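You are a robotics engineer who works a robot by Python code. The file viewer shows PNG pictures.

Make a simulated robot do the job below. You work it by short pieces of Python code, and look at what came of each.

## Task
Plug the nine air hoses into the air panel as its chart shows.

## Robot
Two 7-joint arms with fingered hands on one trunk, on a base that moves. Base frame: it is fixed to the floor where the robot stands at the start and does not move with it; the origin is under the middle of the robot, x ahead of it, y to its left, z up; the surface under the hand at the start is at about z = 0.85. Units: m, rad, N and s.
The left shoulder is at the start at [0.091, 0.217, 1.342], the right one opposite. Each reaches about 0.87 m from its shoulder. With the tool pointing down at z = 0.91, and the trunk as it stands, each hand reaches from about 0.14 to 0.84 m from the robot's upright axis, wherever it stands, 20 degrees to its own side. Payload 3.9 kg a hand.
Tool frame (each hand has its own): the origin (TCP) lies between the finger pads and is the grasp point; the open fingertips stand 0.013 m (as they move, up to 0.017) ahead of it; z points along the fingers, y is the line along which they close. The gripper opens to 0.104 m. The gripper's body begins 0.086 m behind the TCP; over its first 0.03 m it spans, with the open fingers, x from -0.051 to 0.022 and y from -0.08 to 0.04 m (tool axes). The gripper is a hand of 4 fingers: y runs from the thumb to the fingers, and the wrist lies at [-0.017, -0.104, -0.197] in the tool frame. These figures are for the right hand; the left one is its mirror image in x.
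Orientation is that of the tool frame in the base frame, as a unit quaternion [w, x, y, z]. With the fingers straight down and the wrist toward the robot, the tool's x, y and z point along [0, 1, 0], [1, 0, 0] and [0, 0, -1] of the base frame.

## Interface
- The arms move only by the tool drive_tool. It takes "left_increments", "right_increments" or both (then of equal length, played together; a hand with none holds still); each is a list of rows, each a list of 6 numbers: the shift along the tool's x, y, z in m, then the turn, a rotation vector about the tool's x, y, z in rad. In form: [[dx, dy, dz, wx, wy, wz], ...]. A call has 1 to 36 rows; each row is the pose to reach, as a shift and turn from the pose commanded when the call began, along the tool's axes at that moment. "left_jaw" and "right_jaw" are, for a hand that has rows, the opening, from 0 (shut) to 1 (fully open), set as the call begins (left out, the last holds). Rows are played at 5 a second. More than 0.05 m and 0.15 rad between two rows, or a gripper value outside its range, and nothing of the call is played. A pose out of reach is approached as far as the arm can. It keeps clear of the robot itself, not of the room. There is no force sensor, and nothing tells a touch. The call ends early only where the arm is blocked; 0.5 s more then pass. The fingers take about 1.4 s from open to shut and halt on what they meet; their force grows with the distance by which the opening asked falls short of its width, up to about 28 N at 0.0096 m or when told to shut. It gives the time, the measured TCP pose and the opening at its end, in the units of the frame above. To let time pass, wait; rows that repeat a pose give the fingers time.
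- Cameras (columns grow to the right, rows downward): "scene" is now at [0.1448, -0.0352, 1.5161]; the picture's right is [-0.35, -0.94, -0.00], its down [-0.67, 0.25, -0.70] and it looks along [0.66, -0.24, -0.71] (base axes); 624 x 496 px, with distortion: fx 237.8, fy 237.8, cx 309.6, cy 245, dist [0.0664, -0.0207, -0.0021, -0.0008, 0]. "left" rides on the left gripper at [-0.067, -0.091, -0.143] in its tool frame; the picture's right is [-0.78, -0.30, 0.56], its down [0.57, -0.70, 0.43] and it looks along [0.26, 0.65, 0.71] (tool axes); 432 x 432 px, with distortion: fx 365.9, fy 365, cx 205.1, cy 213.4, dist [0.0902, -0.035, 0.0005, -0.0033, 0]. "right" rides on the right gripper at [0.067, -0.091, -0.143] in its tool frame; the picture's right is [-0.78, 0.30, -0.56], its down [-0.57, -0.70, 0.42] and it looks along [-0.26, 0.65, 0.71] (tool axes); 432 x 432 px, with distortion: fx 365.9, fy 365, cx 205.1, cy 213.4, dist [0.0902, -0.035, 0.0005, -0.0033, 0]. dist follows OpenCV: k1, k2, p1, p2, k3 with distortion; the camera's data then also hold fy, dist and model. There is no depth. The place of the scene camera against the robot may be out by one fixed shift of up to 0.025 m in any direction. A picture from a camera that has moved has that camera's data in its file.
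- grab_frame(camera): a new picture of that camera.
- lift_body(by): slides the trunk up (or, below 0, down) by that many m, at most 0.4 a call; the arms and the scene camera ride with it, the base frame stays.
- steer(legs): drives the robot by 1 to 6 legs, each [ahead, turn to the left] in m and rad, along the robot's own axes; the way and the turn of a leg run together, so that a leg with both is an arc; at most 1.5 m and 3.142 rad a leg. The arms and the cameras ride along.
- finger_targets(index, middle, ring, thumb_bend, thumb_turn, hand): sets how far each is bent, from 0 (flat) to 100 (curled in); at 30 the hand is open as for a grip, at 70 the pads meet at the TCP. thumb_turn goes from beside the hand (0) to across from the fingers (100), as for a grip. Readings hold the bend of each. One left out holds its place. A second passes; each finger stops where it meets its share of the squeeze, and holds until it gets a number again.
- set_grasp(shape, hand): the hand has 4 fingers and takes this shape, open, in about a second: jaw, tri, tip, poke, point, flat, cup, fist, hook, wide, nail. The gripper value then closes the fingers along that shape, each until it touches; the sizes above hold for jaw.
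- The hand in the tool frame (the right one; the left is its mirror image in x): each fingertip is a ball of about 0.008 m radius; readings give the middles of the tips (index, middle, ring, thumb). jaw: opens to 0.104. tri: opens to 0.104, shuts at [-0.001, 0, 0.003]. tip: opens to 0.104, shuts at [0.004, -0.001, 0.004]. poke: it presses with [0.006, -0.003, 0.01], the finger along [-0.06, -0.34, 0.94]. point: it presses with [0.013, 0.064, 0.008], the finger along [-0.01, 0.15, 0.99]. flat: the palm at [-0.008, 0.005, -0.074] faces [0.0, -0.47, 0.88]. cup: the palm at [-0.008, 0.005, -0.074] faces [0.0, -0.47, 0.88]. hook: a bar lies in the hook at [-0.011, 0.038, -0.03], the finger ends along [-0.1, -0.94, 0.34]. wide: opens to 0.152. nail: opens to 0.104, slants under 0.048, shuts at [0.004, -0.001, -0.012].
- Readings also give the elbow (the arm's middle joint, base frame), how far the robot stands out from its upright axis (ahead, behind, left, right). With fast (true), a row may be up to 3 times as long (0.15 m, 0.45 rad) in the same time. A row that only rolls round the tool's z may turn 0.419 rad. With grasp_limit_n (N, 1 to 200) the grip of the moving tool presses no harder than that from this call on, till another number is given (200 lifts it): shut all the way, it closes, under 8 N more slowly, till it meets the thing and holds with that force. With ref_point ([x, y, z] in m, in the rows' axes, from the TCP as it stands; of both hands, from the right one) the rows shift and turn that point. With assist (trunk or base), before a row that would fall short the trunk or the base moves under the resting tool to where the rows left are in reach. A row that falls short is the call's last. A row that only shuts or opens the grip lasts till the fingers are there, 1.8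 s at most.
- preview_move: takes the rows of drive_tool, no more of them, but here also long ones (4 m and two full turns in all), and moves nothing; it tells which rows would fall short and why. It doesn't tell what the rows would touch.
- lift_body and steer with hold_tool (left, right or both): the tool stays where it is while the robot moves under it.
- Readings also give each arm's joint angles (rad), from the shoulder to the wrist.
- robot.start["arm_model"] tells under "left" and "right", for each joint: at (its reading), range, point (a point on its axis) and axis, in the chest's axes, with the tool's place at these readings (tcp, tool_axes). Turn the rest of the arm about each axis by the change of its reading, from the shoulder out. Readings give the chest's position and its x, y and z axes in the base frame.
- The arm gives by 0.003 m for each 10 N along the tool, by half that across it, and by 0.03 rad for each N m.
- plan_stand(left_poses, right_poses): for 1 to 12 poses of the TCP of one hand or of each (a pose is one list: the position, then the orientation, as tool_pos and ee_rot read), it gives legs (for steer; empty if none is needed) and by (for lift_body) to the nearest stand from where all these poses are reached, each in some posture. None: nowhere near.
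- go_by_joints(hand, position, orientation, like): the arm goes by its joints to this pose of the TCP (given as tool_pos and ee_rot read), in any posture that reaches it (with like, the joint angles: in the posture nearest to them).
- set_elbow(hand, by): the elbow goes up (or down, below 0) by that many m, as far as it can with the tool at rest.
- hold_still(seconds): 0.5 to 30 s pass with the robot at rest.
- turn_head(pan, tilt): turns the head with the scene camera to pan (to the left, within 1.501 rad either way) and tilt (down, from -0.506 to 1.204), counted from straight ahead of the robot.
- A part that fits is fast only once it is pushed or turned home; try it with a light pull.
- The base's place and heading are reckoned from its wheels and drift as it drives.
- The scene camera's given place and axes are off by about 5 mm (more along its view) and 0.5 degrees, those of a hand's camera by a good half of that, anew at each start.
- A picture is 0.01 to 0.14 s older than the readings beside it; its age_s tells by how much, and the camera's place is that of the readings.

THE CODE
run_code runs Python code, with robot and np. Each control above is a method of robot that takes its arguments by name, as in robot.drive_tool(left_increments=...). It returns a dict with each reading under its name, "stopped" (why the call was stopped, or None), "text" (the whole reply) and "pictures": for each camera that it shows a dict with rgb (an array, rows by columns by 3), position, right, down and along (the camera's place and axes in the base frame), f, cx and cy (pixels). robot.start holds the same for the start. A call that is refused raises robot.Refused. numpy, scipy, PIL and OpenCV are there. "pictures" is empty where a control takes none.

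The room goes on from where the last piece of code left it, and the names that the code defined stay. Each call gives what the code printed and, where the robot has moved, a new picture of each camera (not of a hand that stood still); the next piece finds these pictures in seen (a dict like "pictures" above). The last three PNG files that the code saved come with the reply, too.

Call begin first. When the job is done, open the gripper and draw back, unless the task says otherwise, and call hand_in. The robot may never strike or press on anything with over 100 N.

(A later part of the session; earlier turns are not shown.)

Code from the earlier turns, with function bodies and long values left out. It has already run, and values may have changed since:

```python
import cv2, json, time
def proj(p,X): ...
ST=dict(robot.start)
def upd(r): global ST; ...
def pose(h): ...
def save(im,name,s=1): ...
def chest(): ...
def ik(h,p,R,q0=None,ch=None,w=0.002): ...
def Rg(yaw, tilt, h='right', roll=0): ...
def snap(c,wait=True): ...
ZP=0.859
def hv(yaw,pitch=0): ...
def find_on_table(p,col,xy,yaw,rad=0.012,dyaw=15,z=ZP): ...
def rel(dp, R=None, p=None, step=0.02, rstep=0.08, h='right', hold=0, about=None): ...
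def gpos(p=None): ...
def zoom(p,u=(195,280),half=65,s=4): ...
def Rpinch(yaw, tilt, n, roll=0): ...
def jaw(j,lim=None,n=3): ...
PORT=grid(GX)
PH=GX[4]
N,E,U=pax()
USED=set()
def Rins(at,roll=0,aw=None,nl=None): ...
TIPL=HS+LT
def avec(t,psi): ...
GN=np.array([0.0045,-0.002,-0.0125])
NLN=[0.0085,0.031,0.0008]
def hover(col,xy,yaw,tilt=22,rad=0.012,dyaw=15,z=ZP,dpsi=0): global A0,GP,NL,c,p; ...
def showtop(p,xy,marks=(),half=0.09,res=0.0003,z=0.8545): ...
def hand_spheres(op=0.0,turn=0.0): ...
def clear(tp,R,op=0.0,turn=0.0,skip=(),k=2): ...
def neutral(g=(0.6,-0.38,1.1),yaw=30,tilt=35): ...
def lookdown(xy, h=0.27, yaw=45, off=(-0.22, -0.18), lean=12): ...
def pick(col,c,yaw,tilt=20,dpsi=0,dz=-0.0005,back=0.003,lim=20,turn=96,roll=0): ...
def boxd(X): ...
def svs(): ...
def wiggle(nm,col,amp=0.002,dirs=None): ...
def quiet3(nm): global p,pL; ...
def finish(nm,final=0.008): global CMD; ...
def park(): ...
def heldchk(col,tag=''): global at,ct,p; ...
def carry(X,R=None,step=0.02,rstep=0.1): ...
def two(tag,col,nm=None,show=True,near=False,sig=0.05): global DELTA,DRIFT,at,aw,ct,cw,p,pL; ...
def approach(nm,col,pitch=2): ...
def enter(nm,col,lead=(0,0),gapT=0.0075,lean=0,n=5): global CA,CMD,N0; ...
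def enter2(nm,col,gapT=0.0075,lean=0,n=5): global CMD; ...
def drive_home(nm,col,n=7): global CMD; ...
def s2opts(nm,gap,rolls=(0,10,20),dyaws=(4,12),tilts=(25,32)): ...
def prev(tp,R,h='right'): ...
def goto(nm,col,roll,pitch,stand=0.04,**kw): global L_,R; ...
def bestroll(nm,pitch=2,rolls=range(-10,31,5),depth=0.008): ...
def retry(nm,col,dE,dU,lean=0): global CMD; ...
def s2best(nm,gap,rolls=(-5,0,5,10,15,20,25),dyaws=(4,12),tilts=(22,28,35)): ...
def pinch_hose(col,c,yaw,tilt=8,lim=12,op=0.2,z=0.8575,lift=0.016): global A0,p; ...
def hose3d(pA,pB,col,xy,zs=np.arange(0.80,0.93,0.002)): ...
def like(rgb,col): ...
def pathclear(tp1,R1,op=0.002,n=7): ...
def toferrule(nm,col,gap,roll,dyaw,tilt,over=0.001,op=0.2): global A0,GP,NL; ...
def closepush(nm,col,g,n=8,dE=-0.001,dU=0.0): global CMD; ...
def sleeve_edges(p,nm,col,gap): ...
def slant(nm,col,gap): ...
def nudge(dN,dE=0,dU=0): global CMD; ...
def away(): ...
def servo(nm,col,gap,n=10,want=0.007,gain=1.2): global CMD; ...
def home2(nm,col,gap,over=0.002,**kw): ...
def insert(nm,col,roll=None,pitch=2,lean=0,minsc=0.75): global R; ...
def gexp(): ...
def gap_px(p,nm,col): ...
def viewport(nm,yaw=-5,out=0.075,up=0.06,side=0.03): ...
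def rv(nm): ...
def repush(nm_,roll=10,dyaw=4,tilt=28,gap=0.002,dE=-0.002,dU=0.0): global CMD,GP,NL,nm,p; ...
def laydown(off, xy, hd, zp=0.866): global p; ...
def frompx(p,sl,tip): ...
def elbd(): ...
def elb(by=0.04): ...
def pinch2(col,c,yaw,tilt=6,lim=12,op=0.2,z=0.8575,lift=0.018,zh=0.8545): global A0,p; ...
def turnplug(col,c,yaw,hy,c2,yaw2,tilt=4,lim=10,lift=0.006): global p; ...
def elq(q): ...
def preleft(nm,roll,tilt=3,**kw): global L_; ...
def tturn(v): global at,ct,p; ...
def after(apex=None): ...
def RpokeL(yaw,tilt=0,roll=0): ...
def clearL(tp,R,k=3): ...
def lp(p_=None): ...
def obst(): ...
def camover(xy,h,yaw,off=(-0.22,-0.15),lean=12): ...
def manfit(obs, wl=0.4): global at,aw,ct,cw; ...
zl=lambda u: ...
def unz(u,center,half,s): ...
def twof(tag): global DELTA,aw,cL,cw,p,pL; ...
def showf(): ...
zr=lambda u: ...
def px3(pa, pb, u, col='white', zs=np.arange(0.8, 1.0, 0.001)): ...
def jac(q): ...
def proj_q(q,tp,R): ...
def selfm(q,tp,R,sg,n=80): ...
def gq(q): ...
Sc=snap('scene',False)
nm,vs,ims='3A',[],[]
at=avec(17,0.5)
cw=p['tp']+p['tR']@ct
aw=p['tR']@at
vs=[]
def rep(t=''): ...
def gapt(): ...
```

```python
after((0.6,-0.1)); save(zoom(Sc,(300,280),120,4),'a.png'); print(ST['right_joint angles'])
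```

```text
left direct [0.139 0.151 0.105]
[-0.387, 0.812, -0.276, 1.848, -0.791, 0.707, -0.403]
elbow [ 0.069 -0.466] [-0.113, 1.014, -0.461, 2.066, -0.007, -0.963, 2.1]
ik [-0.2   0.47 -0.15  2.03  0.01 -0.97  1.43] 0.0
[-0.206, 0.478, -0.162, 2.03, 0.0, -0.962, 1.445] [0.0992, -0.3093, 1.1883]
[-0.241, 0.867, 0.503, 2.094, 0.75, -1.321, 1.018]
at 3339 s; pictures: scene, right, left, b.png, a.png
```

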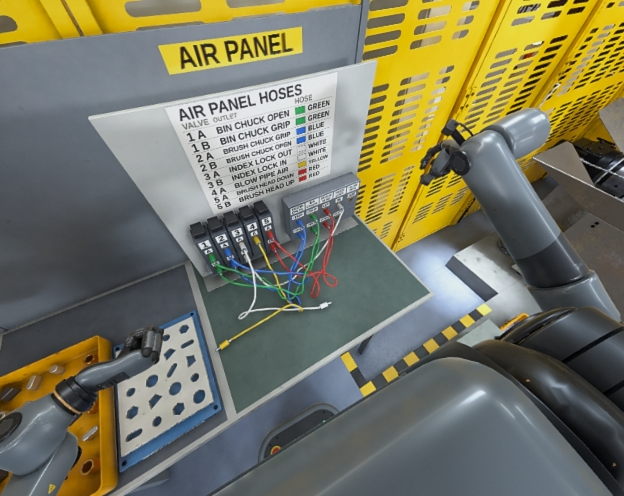

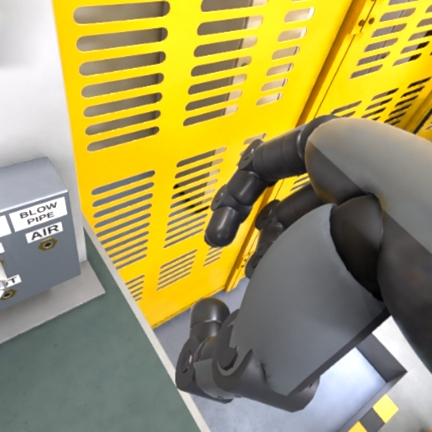

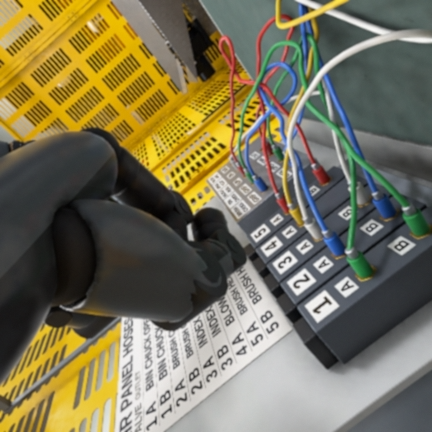

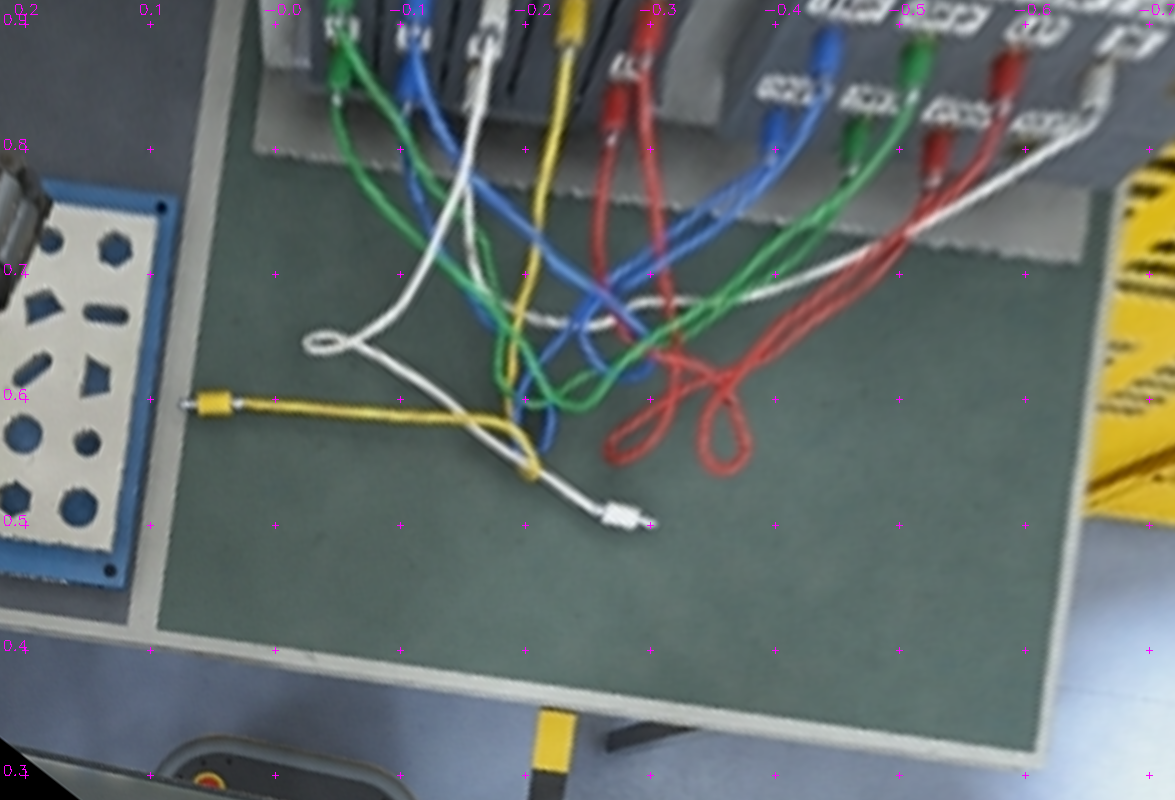

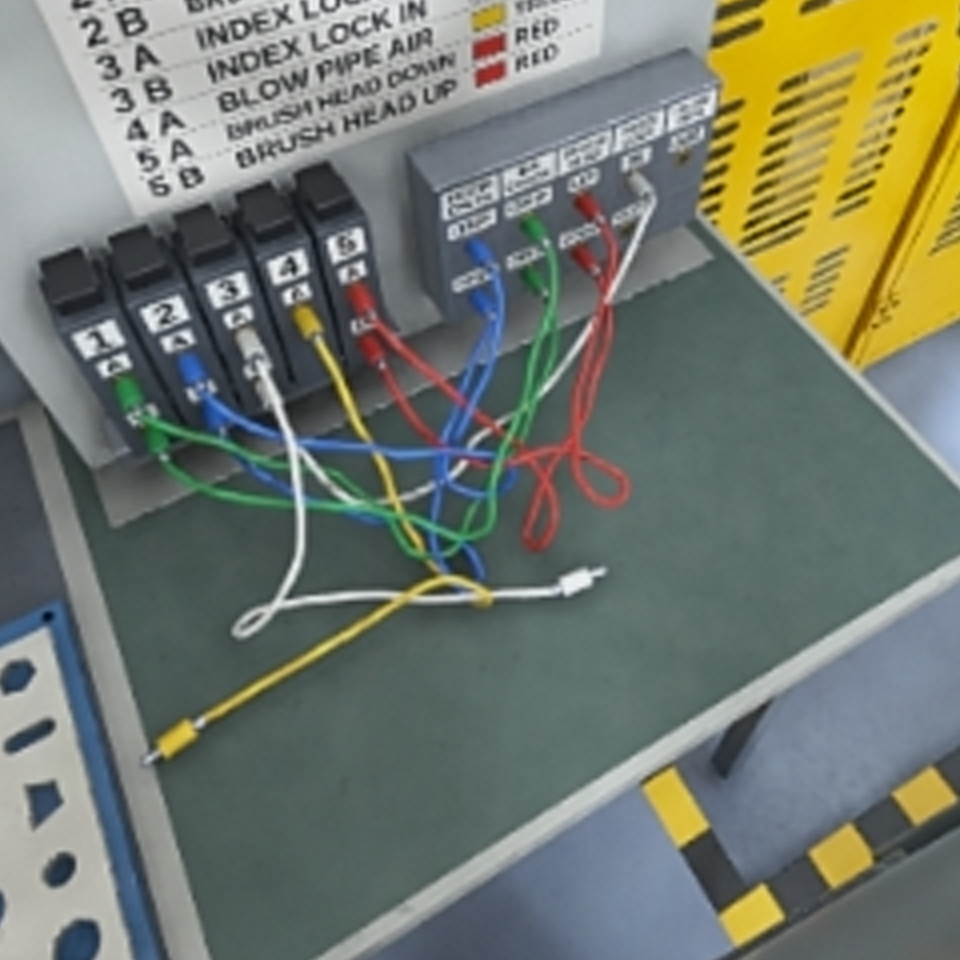

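```python
nm='c4b';NL0=[0,1,0.03];ct0=np.array([0.0104,-0.0033,-0.0085]);ch=chest();ch2=(ch[0]-[0,0,0.1],ch[1])
for tilt in(12,17,22,27,32,37,42):
    a_=avec(tilt,0);o=[]
    for roll_ in range(-10,41,5):
        R=Rins(a_,roll_,hv(np.degrees(PH),1),nl=NL0);tp=PORT[nm]+N*0.008-R@(ct0+TIPL*a_)
        o.append((clear(tp,R,0,0.008,k=1)[0],roll_))
    o.sort(key=lambda t:-t[0][0]);print(tilt,o[:3])
print('stage 2')
for tilt in(22,28,35,42):
    o=[]
    for roll_ in range(-10,41,5):
      for dyaw in(0,4,12):
        R,_=Rpinch(np.degrees(PH)+dyaw,tilt,[0.0085,0.025,0.0008],roll_);o.append((clear(PORT[nm]-N*0.030-R@GN,R,0,0,k=1)[0],roll_,dyaw))
    o.sort(key=lambda t:-t[0][0]);print(tilt,o[:3])
```

```text
12 [((-6.9, 'thB', 'c4t'), 35), ((-8.3, 'thB', 'c4t'), 25), ((-8.4, 'palm', 'c4t'), 5)]
17 [((-2.8, 'palm', 'c4t'), 5), ((-3.2, 'palm', 'c4t'), 20), ((-3.7, 'palm', 'c4t'), 10)]
22 [((3.2, 'palm', 'c4t'), 5), ((2.4, 'palm', 'c4t'), 10), ((2.3, 'palm', 'c4t'), 15)]
27 [((8.7, 'palm', 'c4t'), 10), ((8.6, 'palm', 'c4t'), 15), ((8.5, 'thIP', 'c3b'), 5)]
32 [((12.9, 'thIP', 'c3b'), 15), ((12.5, 'thB', 'c4t'), 20), ((10.9, 'thB', 'c4t'), 25)]
37 [((16.3, 'index', 'outlets'), 25), ((15.3, 'thIP', 'c3b'), 20), ((13.6, 'thMCP', 'c4t'), 30)]
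42 [((16.5, 'index', 'outlets'), 25), ((16.5, 'index', 'outlets'), 30), ((14.8, 'thIP', 'c3b'), 20)]
stage 2
22 [((4.3, 'palm', 'c4t'), 0, 12), ((2.3, 'cam', 'outlets'), -10, 12), ((2.1, 'cam', 'outlets'), -5, 12)]
28 [((9.3, 'palm', 'c4t'), 5, 12), ((8.7, 'thIP', 'c3b'), 5, 4), ((8.0, 'thIP', 'c3b'), 0, 12)]
35 [((12.9, 'thIP', 'c3b'), 10, 12), ((12.8, 'thB', 'c4t'), 15, 12), ((12.5, 'thB', 'c4t'), 15, 4)]
42 [((17.7, 'thMCP', 'c4t'), 20, 12), ((17.6, 'thB', 'c4t'), 20, 4), ((17.4, 'thB', 'c4t'), 20, 0)]
at 3339 s; pictures: none, as the robot has not moved
```

```python
col='white';neutral((0.52,-0.42,1.1),40,20);p=lookdown((0.53,-0.27),h=0.27,yaw=60);print(elbd(),ST['right_joint angles'])
c,yaw,sc_=find_on_table(p,col,np.array([0.507,-0.277,ZP]),-103,0.008,12);print(c,yaw,sc_);save(showtop(p,(0.53,-0.26),half=0.1,marks=[c]),'a.png')
```

```text
ik [-0.35  0.55  0.    2.18  0.22 -1.11  1.04] 0.0
[-0.356, 0.541, 0.007, 2.178, 0.218, -1.107, 1.03] [0.0521, -0.3195, 1.2071]
[-0.041 -0.377] [-0.468, 0.604, -0.316, 2.131, 0.269, -1.168, 0.827]
[ 0.5043 -0.273   0.859 ] -104.36214153009246 0.8990091681480408
at 3344 s; pictures: scene, right, a.png
```

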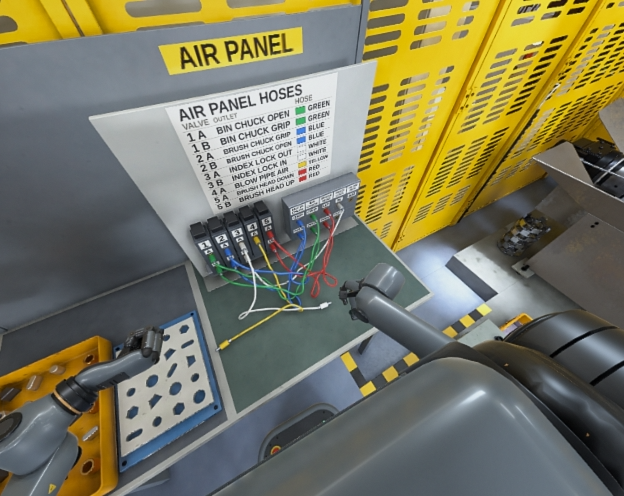

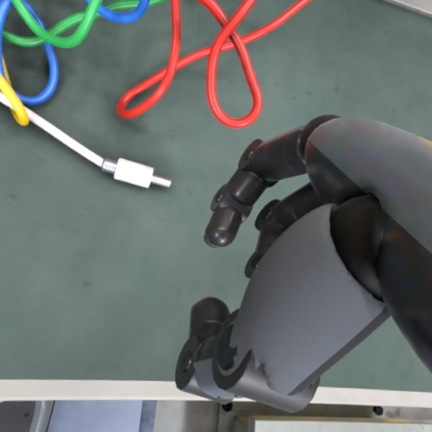

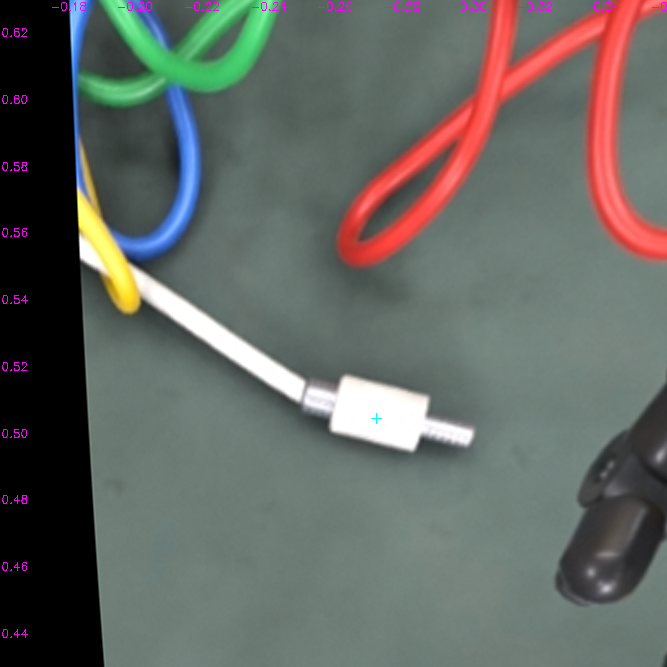

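```python
pA=p;rel(np.array([0,-0.06,0]));pB=snap('right');save(np.hstack([pA['rgb'],pB['rgb']]),'a.png')
for u in[(238,124),(213,90),(258,105),(122,111),(160,95)]: print(u,px3(pA,pB,u,'red',zs=np.arange(0.85,1.0,0.001)))
```

```text
(238, 124) (array([ 0.5133, -0.3273,  0.932 ]), 1.0, 50)
(213, 90) (array([ 0.5198, -0.3038,  0.954 ]), 1.0, 24)
(258, 105) (array([ 0.5116, -0.328 ,  0.958 ]), 1.0, 20)
(122, 111) (array([ 0.5529, -0.2651,  0.86  ]), 1.0, 22)
(160, 95) (array([ 0.5405, -0.2843,  0.909 ]), 1.0, 41)
at 3346 s; pictures: scene, right, a.png
```

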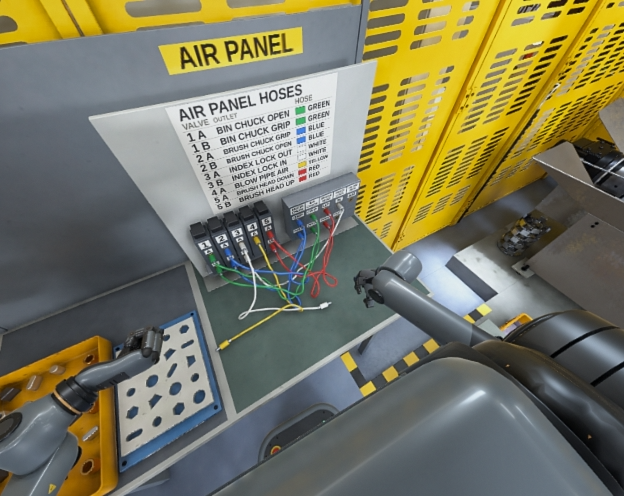

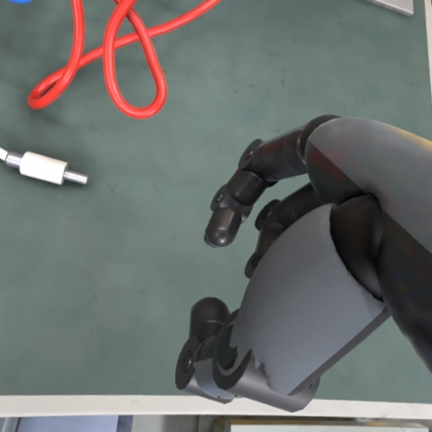

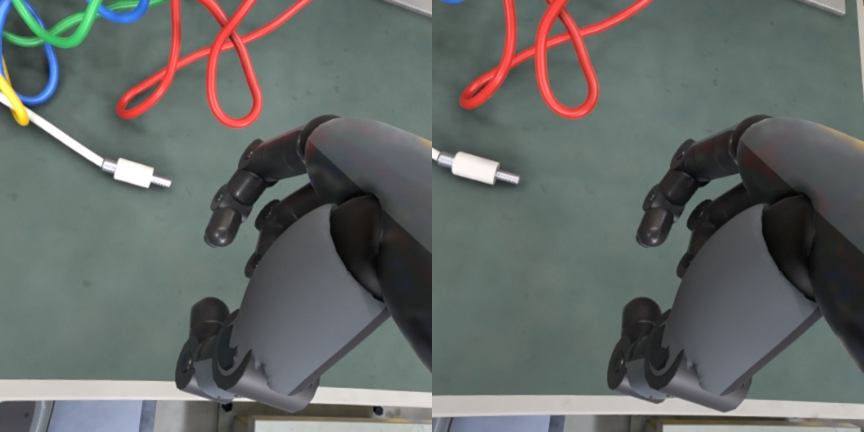

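```python
GP,NL=GN,NLN;jaw(0.24,200,n=1);R,_=Rpinch(76,-4,NL)
rel(np.array([0.44,-0.26,0.96])-gpos(),R,about=GP,step=0.025);rel(np.array([0.44,-0.262,0.882])-gpos(),step=0.02);print(elbd(),ST['right_joint angles'])
p=snap('right');rel(c+[0,0,0.02]-gpos(p),None,p,step=0.01);p=snap('right');o=[zoom(p,(205,255),100,2)]
c_,_,s_=find_on_table(p,col,c,yaw,0.003,0);print(c_,s_)
if s_>0.5 and np.linalg.norm(c_-c)<0.006: c=c_
rel(c+[0,0,0.0004]-gpos(p),None,p,step=0.005);jaw(0,5);jaw(0,16,n=2);rel([0,0,0.005],step=0.004);p=snap('right');o.append(zoom(p,(205,255),100,2));print(ST['right_gripper_width'],p['tips'][[0,3]].ravel())
save(np.hstack(o),'a.png')
```

```text
[-0.054 -0.299] [-0.497, 0.339, -0.508, 1.733, -0.661, -0.775, 1.154]
[ 0.5038 -0.2751  0.859 ] 0.7386458516120911
0.0082 [ 0.0073  0.0085 -0.0122 -0.0023 -0.015  -0.0135]
at 3358 s; pictures: scene, right, a.png
```

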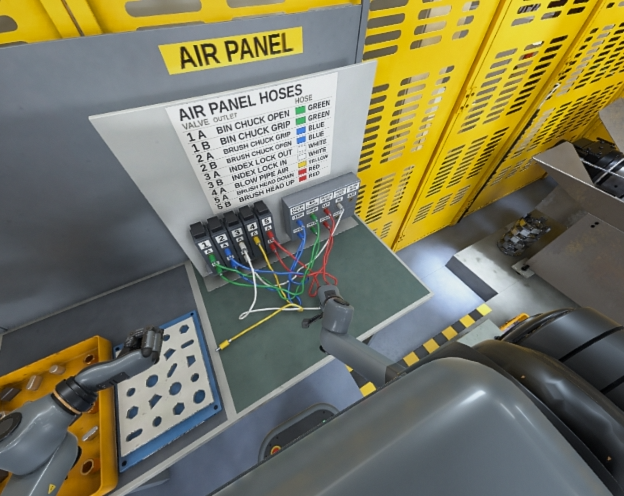

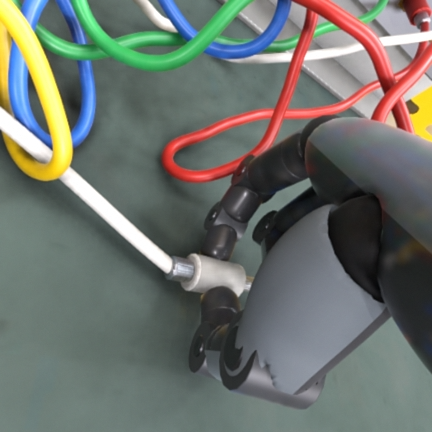

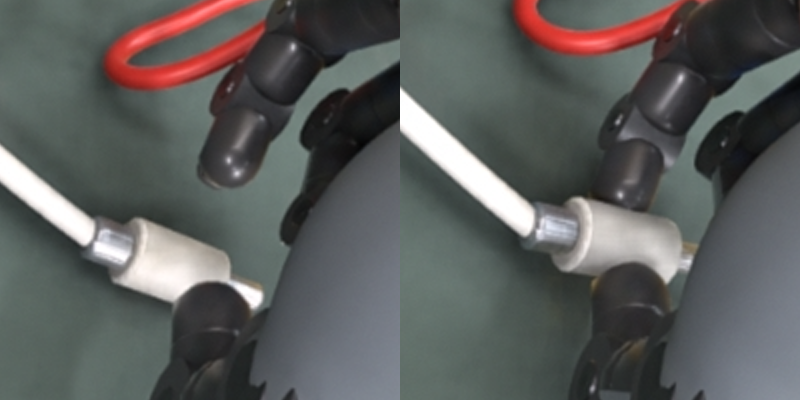

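```python
o=[]
for g,yw in(((0.455,-0.285,0.868),85),((0.44,-0.35,0.868),112),((0.455,-0.41,0.867),144)):
    R,_=Rpinch(yw,-2,NL);rel(np.array(g)-gpos(),R,about=GP,step=0.007,rstep=0.07);p=snap('right');Sc=snap('scene',False);o.append(np.vstack([p['rgb'],zoom(Sc,(290,300),72,3)]));print(ST['right_gripper_width'],elbd(),ST['right_joint angles'])
    if ST['right_gripper_width']<0.005: break
save(np.hstack(o),'a.png')
```

```text
0.0082 [-0.036 -0.335] [-0.422, 0.454, -0.503, 1.677, -0.476, -0.627, 1.035]
0.0081 [ 0.019 -0.445] [-0.281, 0.939, -0.693, 1.63, -0.075, -0.223, 0.819]
0.0081 [ 0.131 -0.481] [0.246, 1.192, -1.304, 1.297, -0.005, 0.367, 0.768]
at 3367 s; pictures: scene, right, a.png
```

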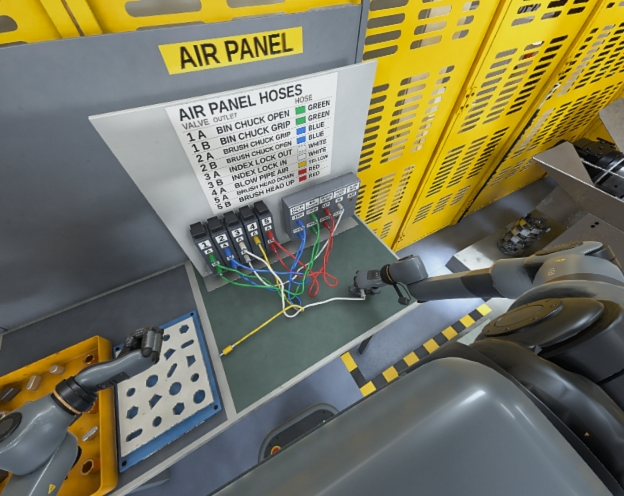

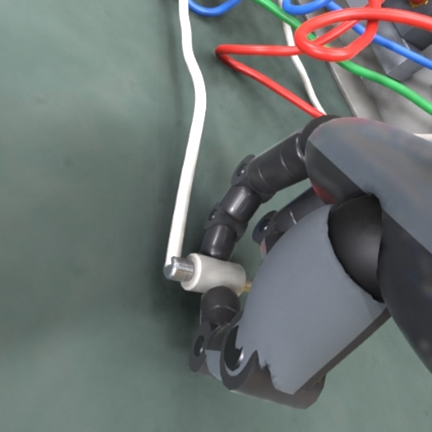

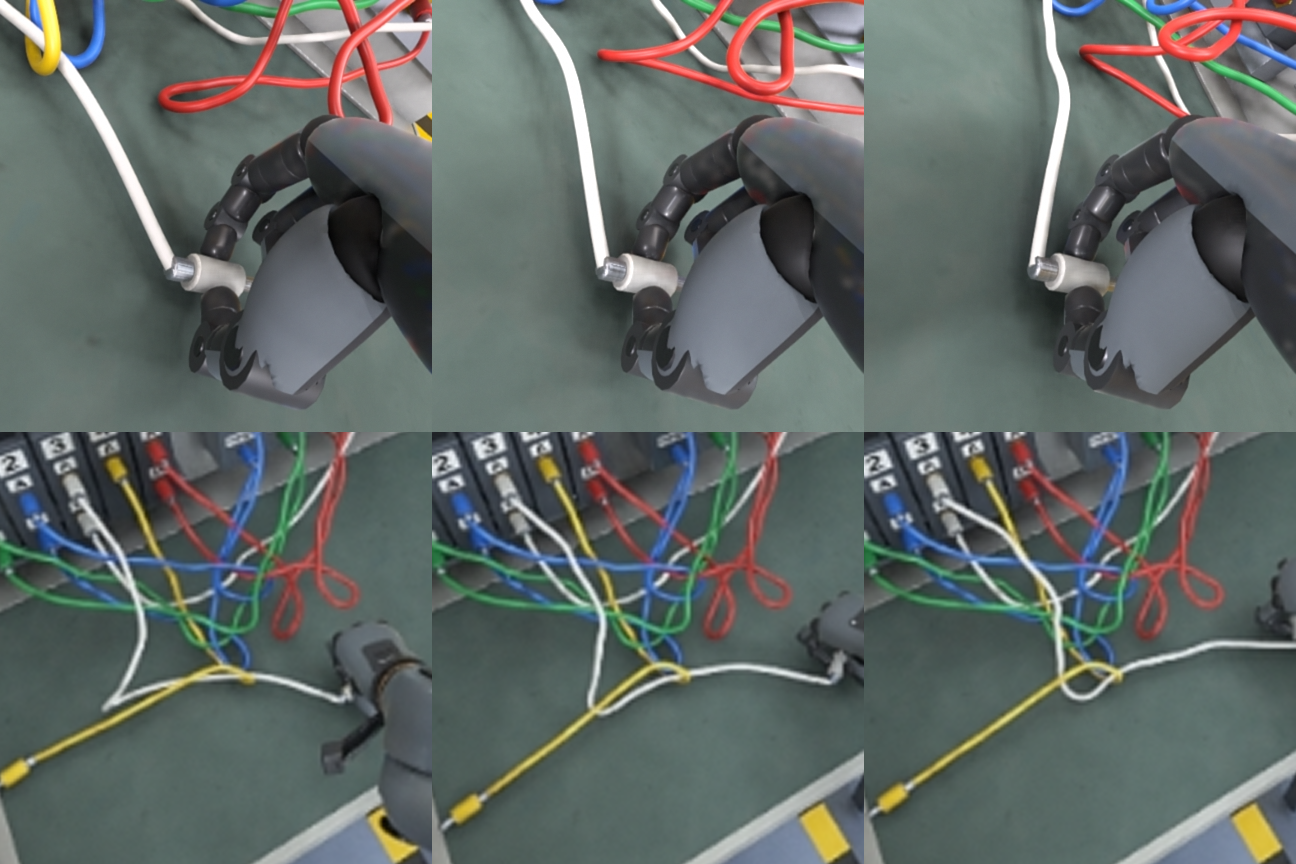

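```python
rel([0,0,ZP+0.0008-gpos(p)[2]],None,p,step=0.004);jaw(0.26,200);rel([0,0,0.02],step=0.008);p=snap('right');o=[p['rgb']]
rel([-0.02,-0.02,0.08],step=0.02);R=Rg(70,8,roll=20);rel(np.array([0.40,-0.46,1.0])-gpos(),R,about=GP,step=0.03,rstep=0.12);print(elbd(),ST['right_joint angles']);p=snap('right');o.append(p['rgb'])
c,yaw,sc_=find_on_table(p,col,np.array([0.455,-0.405,ZP]),-36,0.02,25);print(c,yaw,sc_);save(np.hstack(o),'a.png');save(showtop(p,(0.47,-0.38),half=0.09,marks=[c]),'b.png')
```

```text
[ 0.131 -0.508] [1.054, 1.745, -2.166, 1.97, 0.604, -0.168, 1.408]
[ 0.4554 -0.4076  0.859 ] -43.00331827790741 1.004894495010376
at 3375 s; pictures: scene, right, a.png, b.png
```

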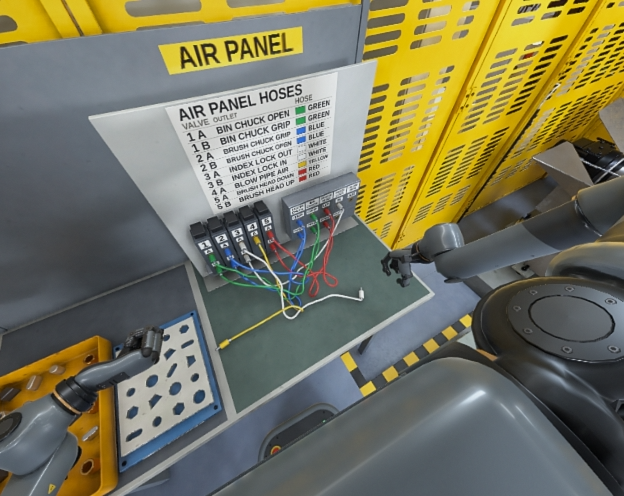

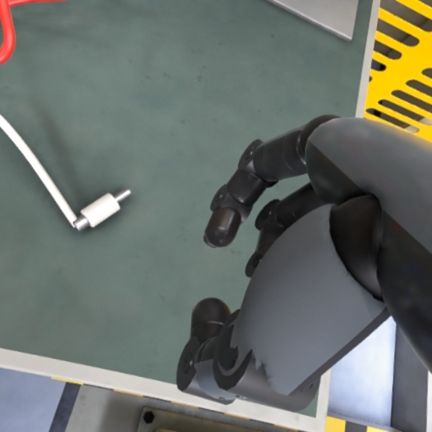

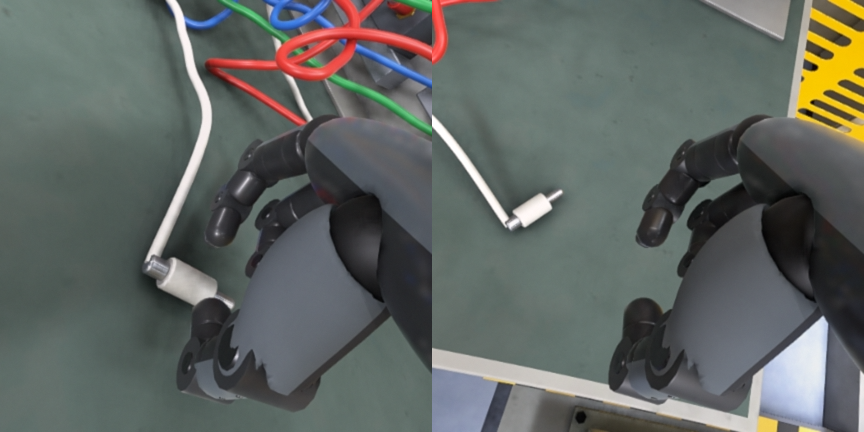

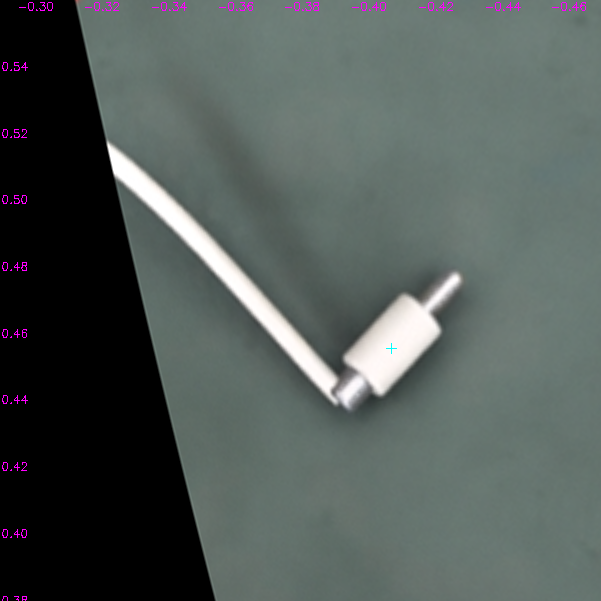

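```python
rel([0.06,0,0.08]);neutral((0.48,-0.48,1.08),70,10)
R,_=Rpinch(137,-2,NL);rel(np.array([0.44,-0.42,0.95])-gpos(),R,about=GP,step=0.03,rstep=0.12);print(ST['right_joint angles'],elbd())
jaw(0.24,200,n=1);im=turnplug(col,c,yaw,137,np.array([0.505,-0.452]),yaw+8,tilt=-2,lim=14);save(im,'a.png');print(ST['right_joint angles'],elbd())
```

```text
ik [-0.36  0.62  0.24  2.04  0.75 -1.08  0.18] 0.0
[-0.367, 0.632, 0.239, 2.042, 0.757, -1.07, 0.194] [0.047, -0.345, 1.2298]
[-0.386, 0.775, -0.01, 1.812, 1.272, -0.866, -0.956] [-0.008 -0.424]
[-0.265, 0.696, -0.119, 1.62, 1.248, -0.805, -1.028] [ 0.02  -0.405]
[ 0.4544 -0.4069  0.859 ] 0.551433265209198
0.0095
[0.061, 0.675, -0.154, 1.164, 1.44, -0.937, -1.388] [ 0.5049 -0.4532  0.8654]
[-0.049, 0.773, -0.103, 1.445, 1.407, -0.988, -1.19] [ 0.084 -0.425]
at 3399 s; pictures: scene, right, a.png
```

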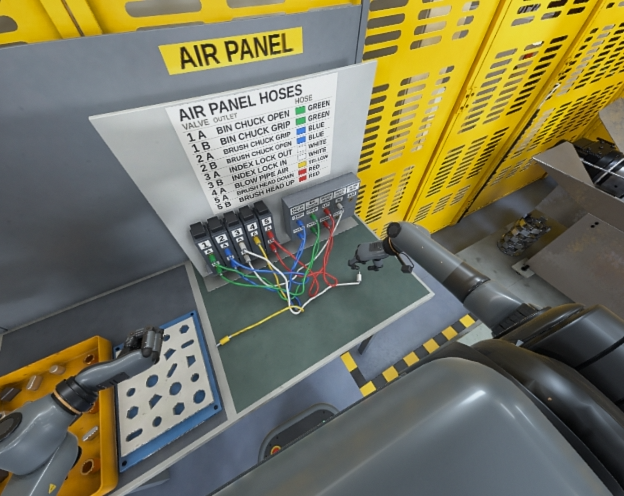

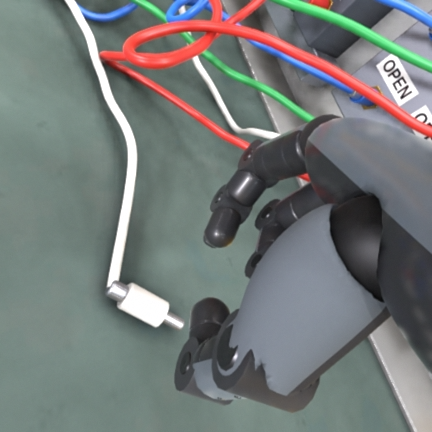

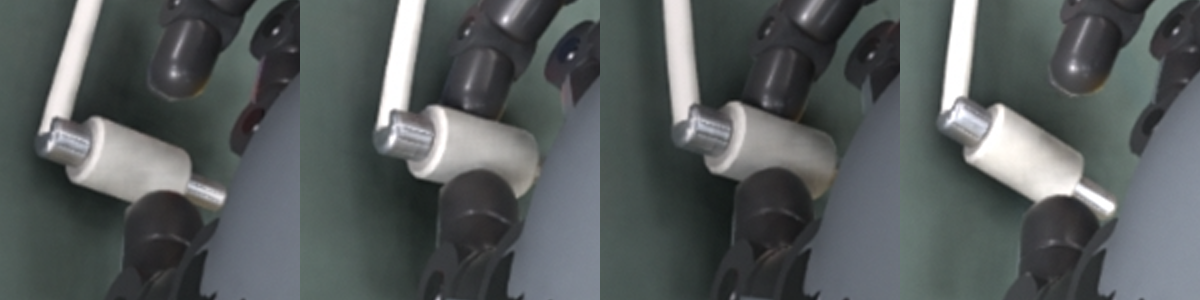

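```python
pA=snap('right');c,yaw,sc_=find_on_table(pA,col,np.array([0.50,-0.43,ZP]),-50,0.02,20);print(c,yaw,sc_)
rel(hv(yaw+180)*0.03+[0,0,0.0]);pB=snap('right')
HP=[]
for u in[(114,275),(120,250),(127,215),(132,180),(131,145),(118,110),(103,75),(90,38)]:
    X=px3(pA,pB,u,zs=np.arange(0.85,0.92,0.001));print(u,X);HP.append(X[0])
HP=np.array(HP);HPd=np.array([a+(b-a)*t for a,b in zip(HP[:-1],HP[1:]) for t in(0,.25,.5,.75)])
for dpsi in(-5,0,5,10,15):
  for tilt in(28,31):
    R,_=Rpinch(yaw+dpsi,tilt,NL);tp=c-0.003*hv(yaw)+[0,0,0.001]-R@GP
    d=sorted((round((np.linalg.norm(HPd-(tp+R@np.array(a)),axis=1).min()-r-0.003)*1e3,1),n) for n,(a,r) in hand_spheres(0.004).items())[:2]
    q,e=ik('right',tp,R,q0=[0,0.4,-0.3,1.3,-0.2,-1.5,2.5]);print(dpsi,tilt,d,q.round(2),round(e,4),elq(q))
```

```text
[ 0.5096 -0.4502  0.859 ] -45.77924642183963 1.0488603115081787
(114, 275) (array([ 0.4984, -0.428 ,  0.859 ]), 1.0, 19)
(120, 250) (array([ 0.5097, -0.4137,  0.856 ]), 1.0, 14)
(127, 215) (array([ 0.5247, -0.3917,  0.855 ]), 1.0, 11)
(132, 180) (array([ 0.5388, -0.3672,  0.856 ]), 1.0, 14)
(131, 145) (array([ 0.5456, -0.3427,  0.862 ]), 1.0, 26)
(118, 110) (array([ 0.5526, -0.3082,  0.856 ]), 0.96, 13)
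(103, 75) (array([ 0.5531, -0.2764,  0.856 ]), 0.99, 14)
(90, 38) (array([ 0.5504, -0.2489,  0.863 ]), 1.0, 27)
-5 28 [(np.float64(14.6), 'thumb'), (np.float64(17.6), 'midPIP')] [ 0.24 -0.08  0.22  0.87 -0.83 -1.34  2.87] 0.0 [ 0.166 -0.206  1.173]
-5 31 [(np.float64(14.6), 'thumb'), (np.float64(17.3), 'midPIP')] [ 0.21 -0.08  0.2   0.88 -0.86 -1.32  2.93] 0.0 [ 0.16  -0.204  1.171]
0 28 [(np.float64(12.9), 'thumb'), (np.float64(19.2), 'thIP')] [ 0.18 -0.05  0.15  0.94 -0.8  -1.32  2.82] 0.0 [ 0.15  -0.211  1.168]
0 31 [(np.float64(12.9), 'thumb'), (np.float64(18.8), 'thIP')] [ 0.16 -0.06  0.14  0.94 -0.84 -1.28  2.87] 0.0 [ 0.144 -0.21   1.167]
5 28 [(np.float64(11.2), 'thumb'), (np.float64(16.2), 'thIP')] [ 0.13 -0.03  0.1   0.99 -0.78 -1.28  2.76] 0.0 [ 0.136 -0.217  1.165]
5 31 [(np.float64(11.2), 'thumb'), (np.float64(15.9), 'thIP')] [ 0.1  -0.04  0.09  1.   -0.82 -1.24  2.82] 0.0 [ 0.13  -0.215  1.163]
10 28 [(np.float64(9.5), 'thumb'), (np.float64(13.2), 'thIP')] [ 0.08 -0.01  0.05  1.04 -0.77 -1.24  2.7 ] 0.0 [ 0.122 -0.222  1.162]
10 31 [(np.float64(9.4), 'thumb'), (np.float64(12.9), 'thIP')] [ 0.06 -0.02  0.05  1.04 -0.81 -1.2   2.76] 0.0 [ 0.116 -0.221  1.161]
15 28 [(np.float64(7.8), 'thumb'), (np.float64(10.3), 'thIP')] [ 0.03  0.01  0.02  1.09 -0.75 -1.2   2.65] 0.0 [ 0.109 -0.228  1.16 ]
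15 31 [(np.float64(7.7), 'thumb'), (np.float64(10.1), 'thIP')] [ 0.01  0.    0.02  1.09 -0.8  -1.15  2.7 ] 0.0 [ 0.103 -0.226  1.159]
at 3401 s; pictures: scene, right
```

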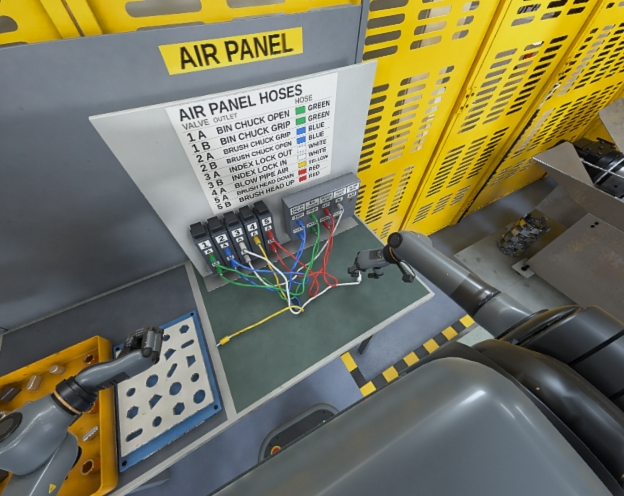

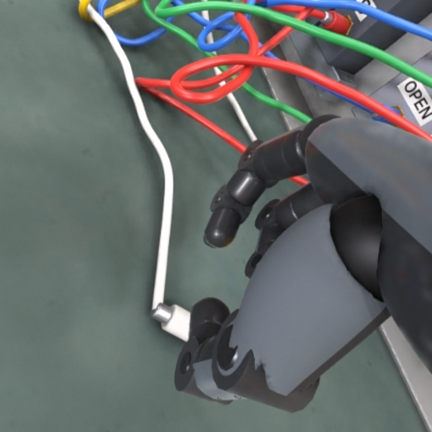

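```python
rel([0,-0.03,0.1]);neutral((0.48,-0.5,1.06),40,20);upd(robot.lift_body(by=-0.1,hold_tool='right'));print(chest()[0],pose('left')[0],elbd(),ST['right_joint angles']);park()
upd(robot.set_elbow(hand='right',by=0.04));jaw(0.26,200,n=1)
c,yaw,sc_=hover('white',c[:2],yaw,31,0.004,6,dpsi=13);print(elbd());save(showtop(p,c[:2],half=0.05,res=0.0002,marks=[c]),'a.png')
```

```text
ik [-0.37  0.44  0.23  2.01  0.41 -0.99  0.69] 0.0
[-0.372, 0.429, 0.232, 2.011, 0.405, -0.993, 0.686] [0.0531, -0.2968, 1.1978]
[0.1371 0.0408 1.3502] [0.629  0.1342 1.0178] [-0.008 -0.375] [-0.344, 0.525, 0.346, 2.206, 0.51, -1.241, 0.75]
left direct [0.089 0.226 0.546]
[-0.428, 0.988, -0.136, 2.075, -0.777, 0.634, -0.175]
hover [ 0.5081 -0.4495  0.859 ] -45.8 0.82 [-0.157, 0.162, -0.199, 1.724, -0.585, -1.627, 2.559]
[ 0.048 -0.264]
at 3415 s; pictures: scene, right, a.png
```

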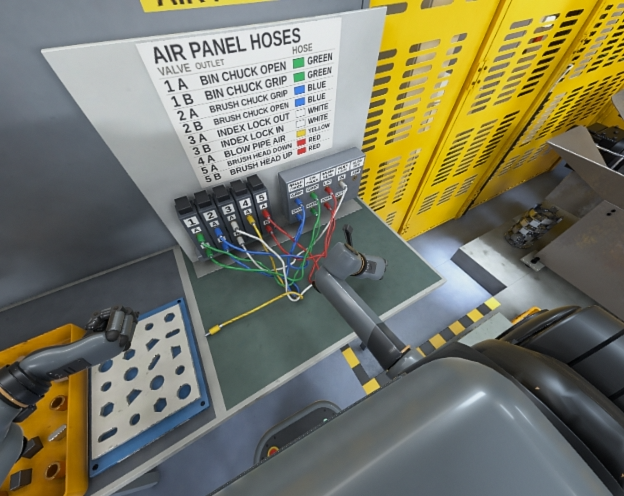

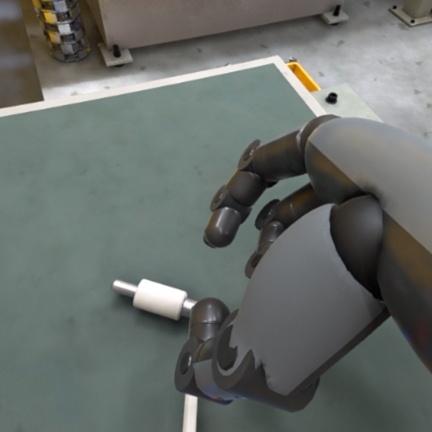

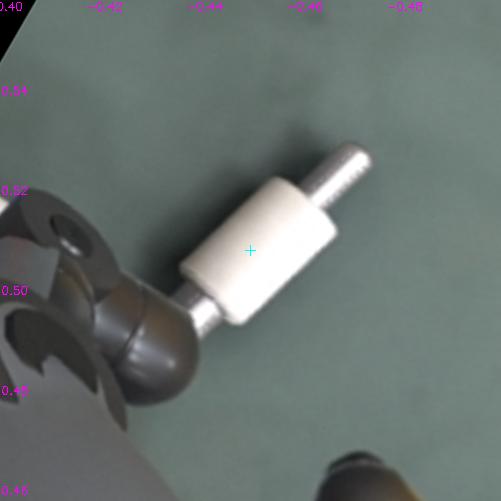

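```python
upd(robot.set_elbow(hand='right',by=0.03));print(elbd(),ST['right_joint angles']);p=snap('right')
pick(col,c,yaw,31,13,back=0.003,lim=26,turn=98.8,dz=0.001);print(elbd(),ST['right_joint angles'])
```

```text
[ 0.064 -0.356] [-0.103, 0.515, -0.45, 1.789, -0.25, -1.754, 2.841]
clear [(145.0, 'cam', 'c2t'), (152.3, 'cam', 'c1t')] 0.41
down 0.65 [-0.0035 -0.0016  0.0032] [-0.059, 0.361, -0.351, 1.553, -0.377, -1.59, 2.758]
held 0.63 [ 9.1 -3.6 -6.1] [26.6  1.5] ahead 4.0 up -4.4 gap 26.2 0.012
[ 0.0075  0.0083 -0.0116  0.0074 -0.0179 -0.0122]
[ 0.076 -0.319] [-0.065, 0.363, -0.342, 1.583, -0.379, -1.607, 2.744]
at 3425 s; pictures: scene, right, a.png
```

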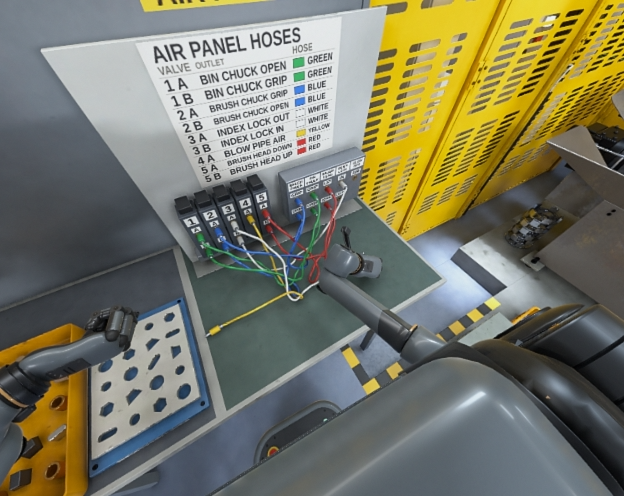

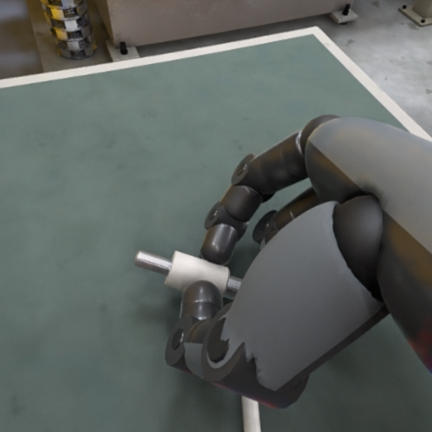

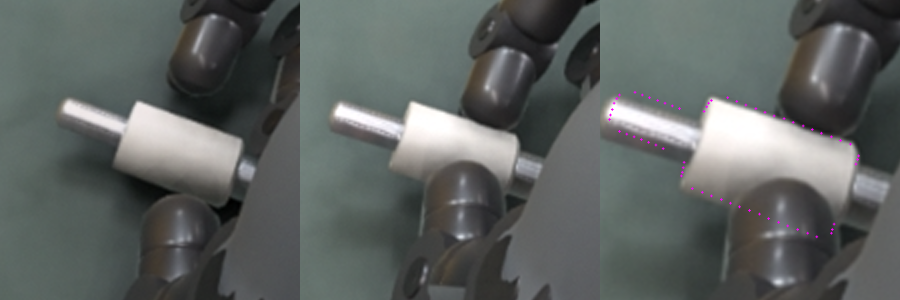

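```python
o=[];o2=[];nm,vs,ims='c4b',[],[];at0=at.copy()
for g,yw in(((0.53,-0.47,0.895),-22),((0.57,-0.495,0.925),-12),((0.61,-0.508,0.948),-8)):
    carry(g,Rins(at0,12,hv(yw,1)),step=0.008,rstep=0.07);o.append(heldchk(col));Sc=snap('scene',False);o2.append(zoom(Sc,(285,265),75,2));print(ST['right_gripper_width'],elbd(),ST['right_joint angles'])
    if ST['right_gripper_width']<0.009: break
save(np.vstack([np.hstack(o),np.hstack(o2)]),'a.png');pL=snap('left');save(cv2.resize(pL['rgb'],None,fx=2,fy=2,interpolation=cv2.INTER_CUBIC),'b.png')
```

```text
held  3427.7 0.62 [22.1 -3.1] ahead 4.6 up -4.9 gap 25.9 [ 0.527 -0.468  0.9  ]
0.0119 [ 0.044 -0.369] [-0.175, 0.56, -0.271, 1.778, -0.157, -1.328, 2.342]
held  3430.9 0.6 [20.6 -3.9] ahead 4.2 up -5.0 gap 25.9 [ 0.567 -0.496  0.928]
0.0119 [ 0.075 -0.398] [-0.086, 0.663, -0.239, 1.747, 0.012, -1.248, 2.15]
held  3433.2 0.58 [20.1 -1.2] ahead 4.4 up -5.6 gap 25.9 [ 0.606 -0.507  0.953]
0.0119 [ 0.107 -0.403] [0.037, 0.688, -0.234, 1.677, 0.099, -1.248, 2.04]
at 3434 s; pictures: scene, right, a.png, b.png
```

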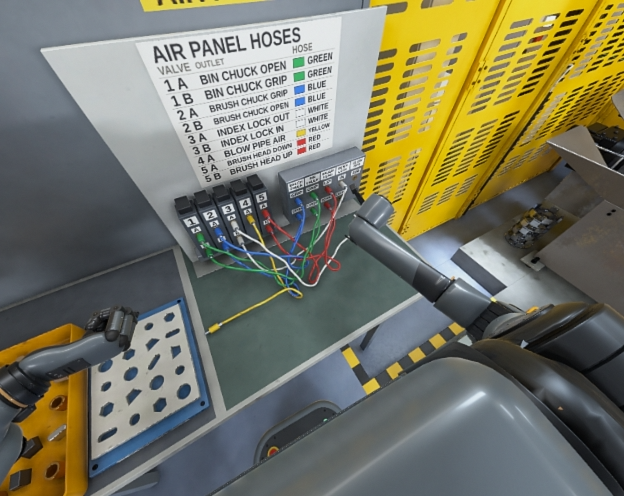

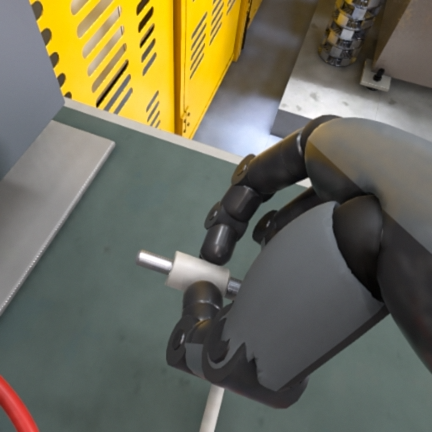

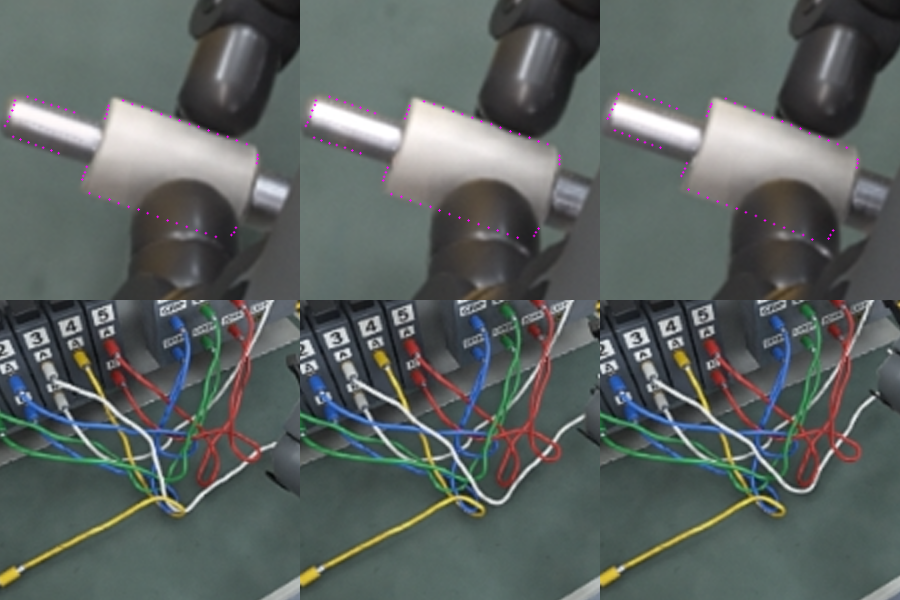

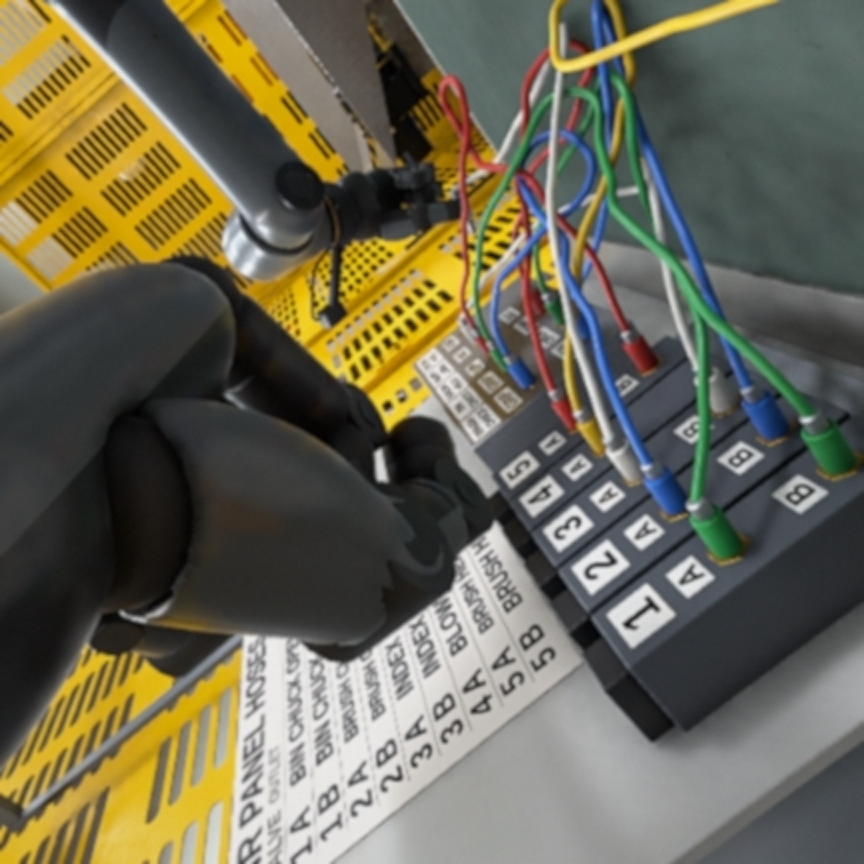

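```python
at=avec(23,-1);roll=12
s=goto(nm,col,roll,1,stand=0.05,els=(10,14,17,24,30),azs=(8,13,18,24),dists=(0.34,0.38,0.43,0.48));print(s,elbd())
if s: cL=proj(pL,cw+0.008*aw);showf()
```

```text
clear at 8mm [(3.6, 'palm', 'c4t'), (8.5, 'thB', 'c4t'), (11.1, 'thMCP', 'c3t')] margin 0.71
(0.34, 13, 14, 150) [0.024 0.011 0.032] 0.46 [ 1.1   0.06 -1.49  0.91  0.45  0.22 -1.28]
(0.34, 13, 17, 125) [0.017 0.024 0.03 ] 0.4 [ 1.26  0.   -1.64  0.71  0.43  0.32 -0.58]
left direct [0.024 0.008 0.053]
standoff 3439.2 1 0 tip [-50.2   0.1   5.6] dir [-4.1  5.6] sc 0.89 [17.6  2.4] ahead 4.6 up -4.2 gap 25.9 drift [0.7 4.2]
[0.255, 0.66, -0.298, 1.466, 0.145, -1.314, 2.012]
0.8937902450561523 [ 0.172 -0.394]
at 3439 s; pictures: scene, right, left, a.png
```

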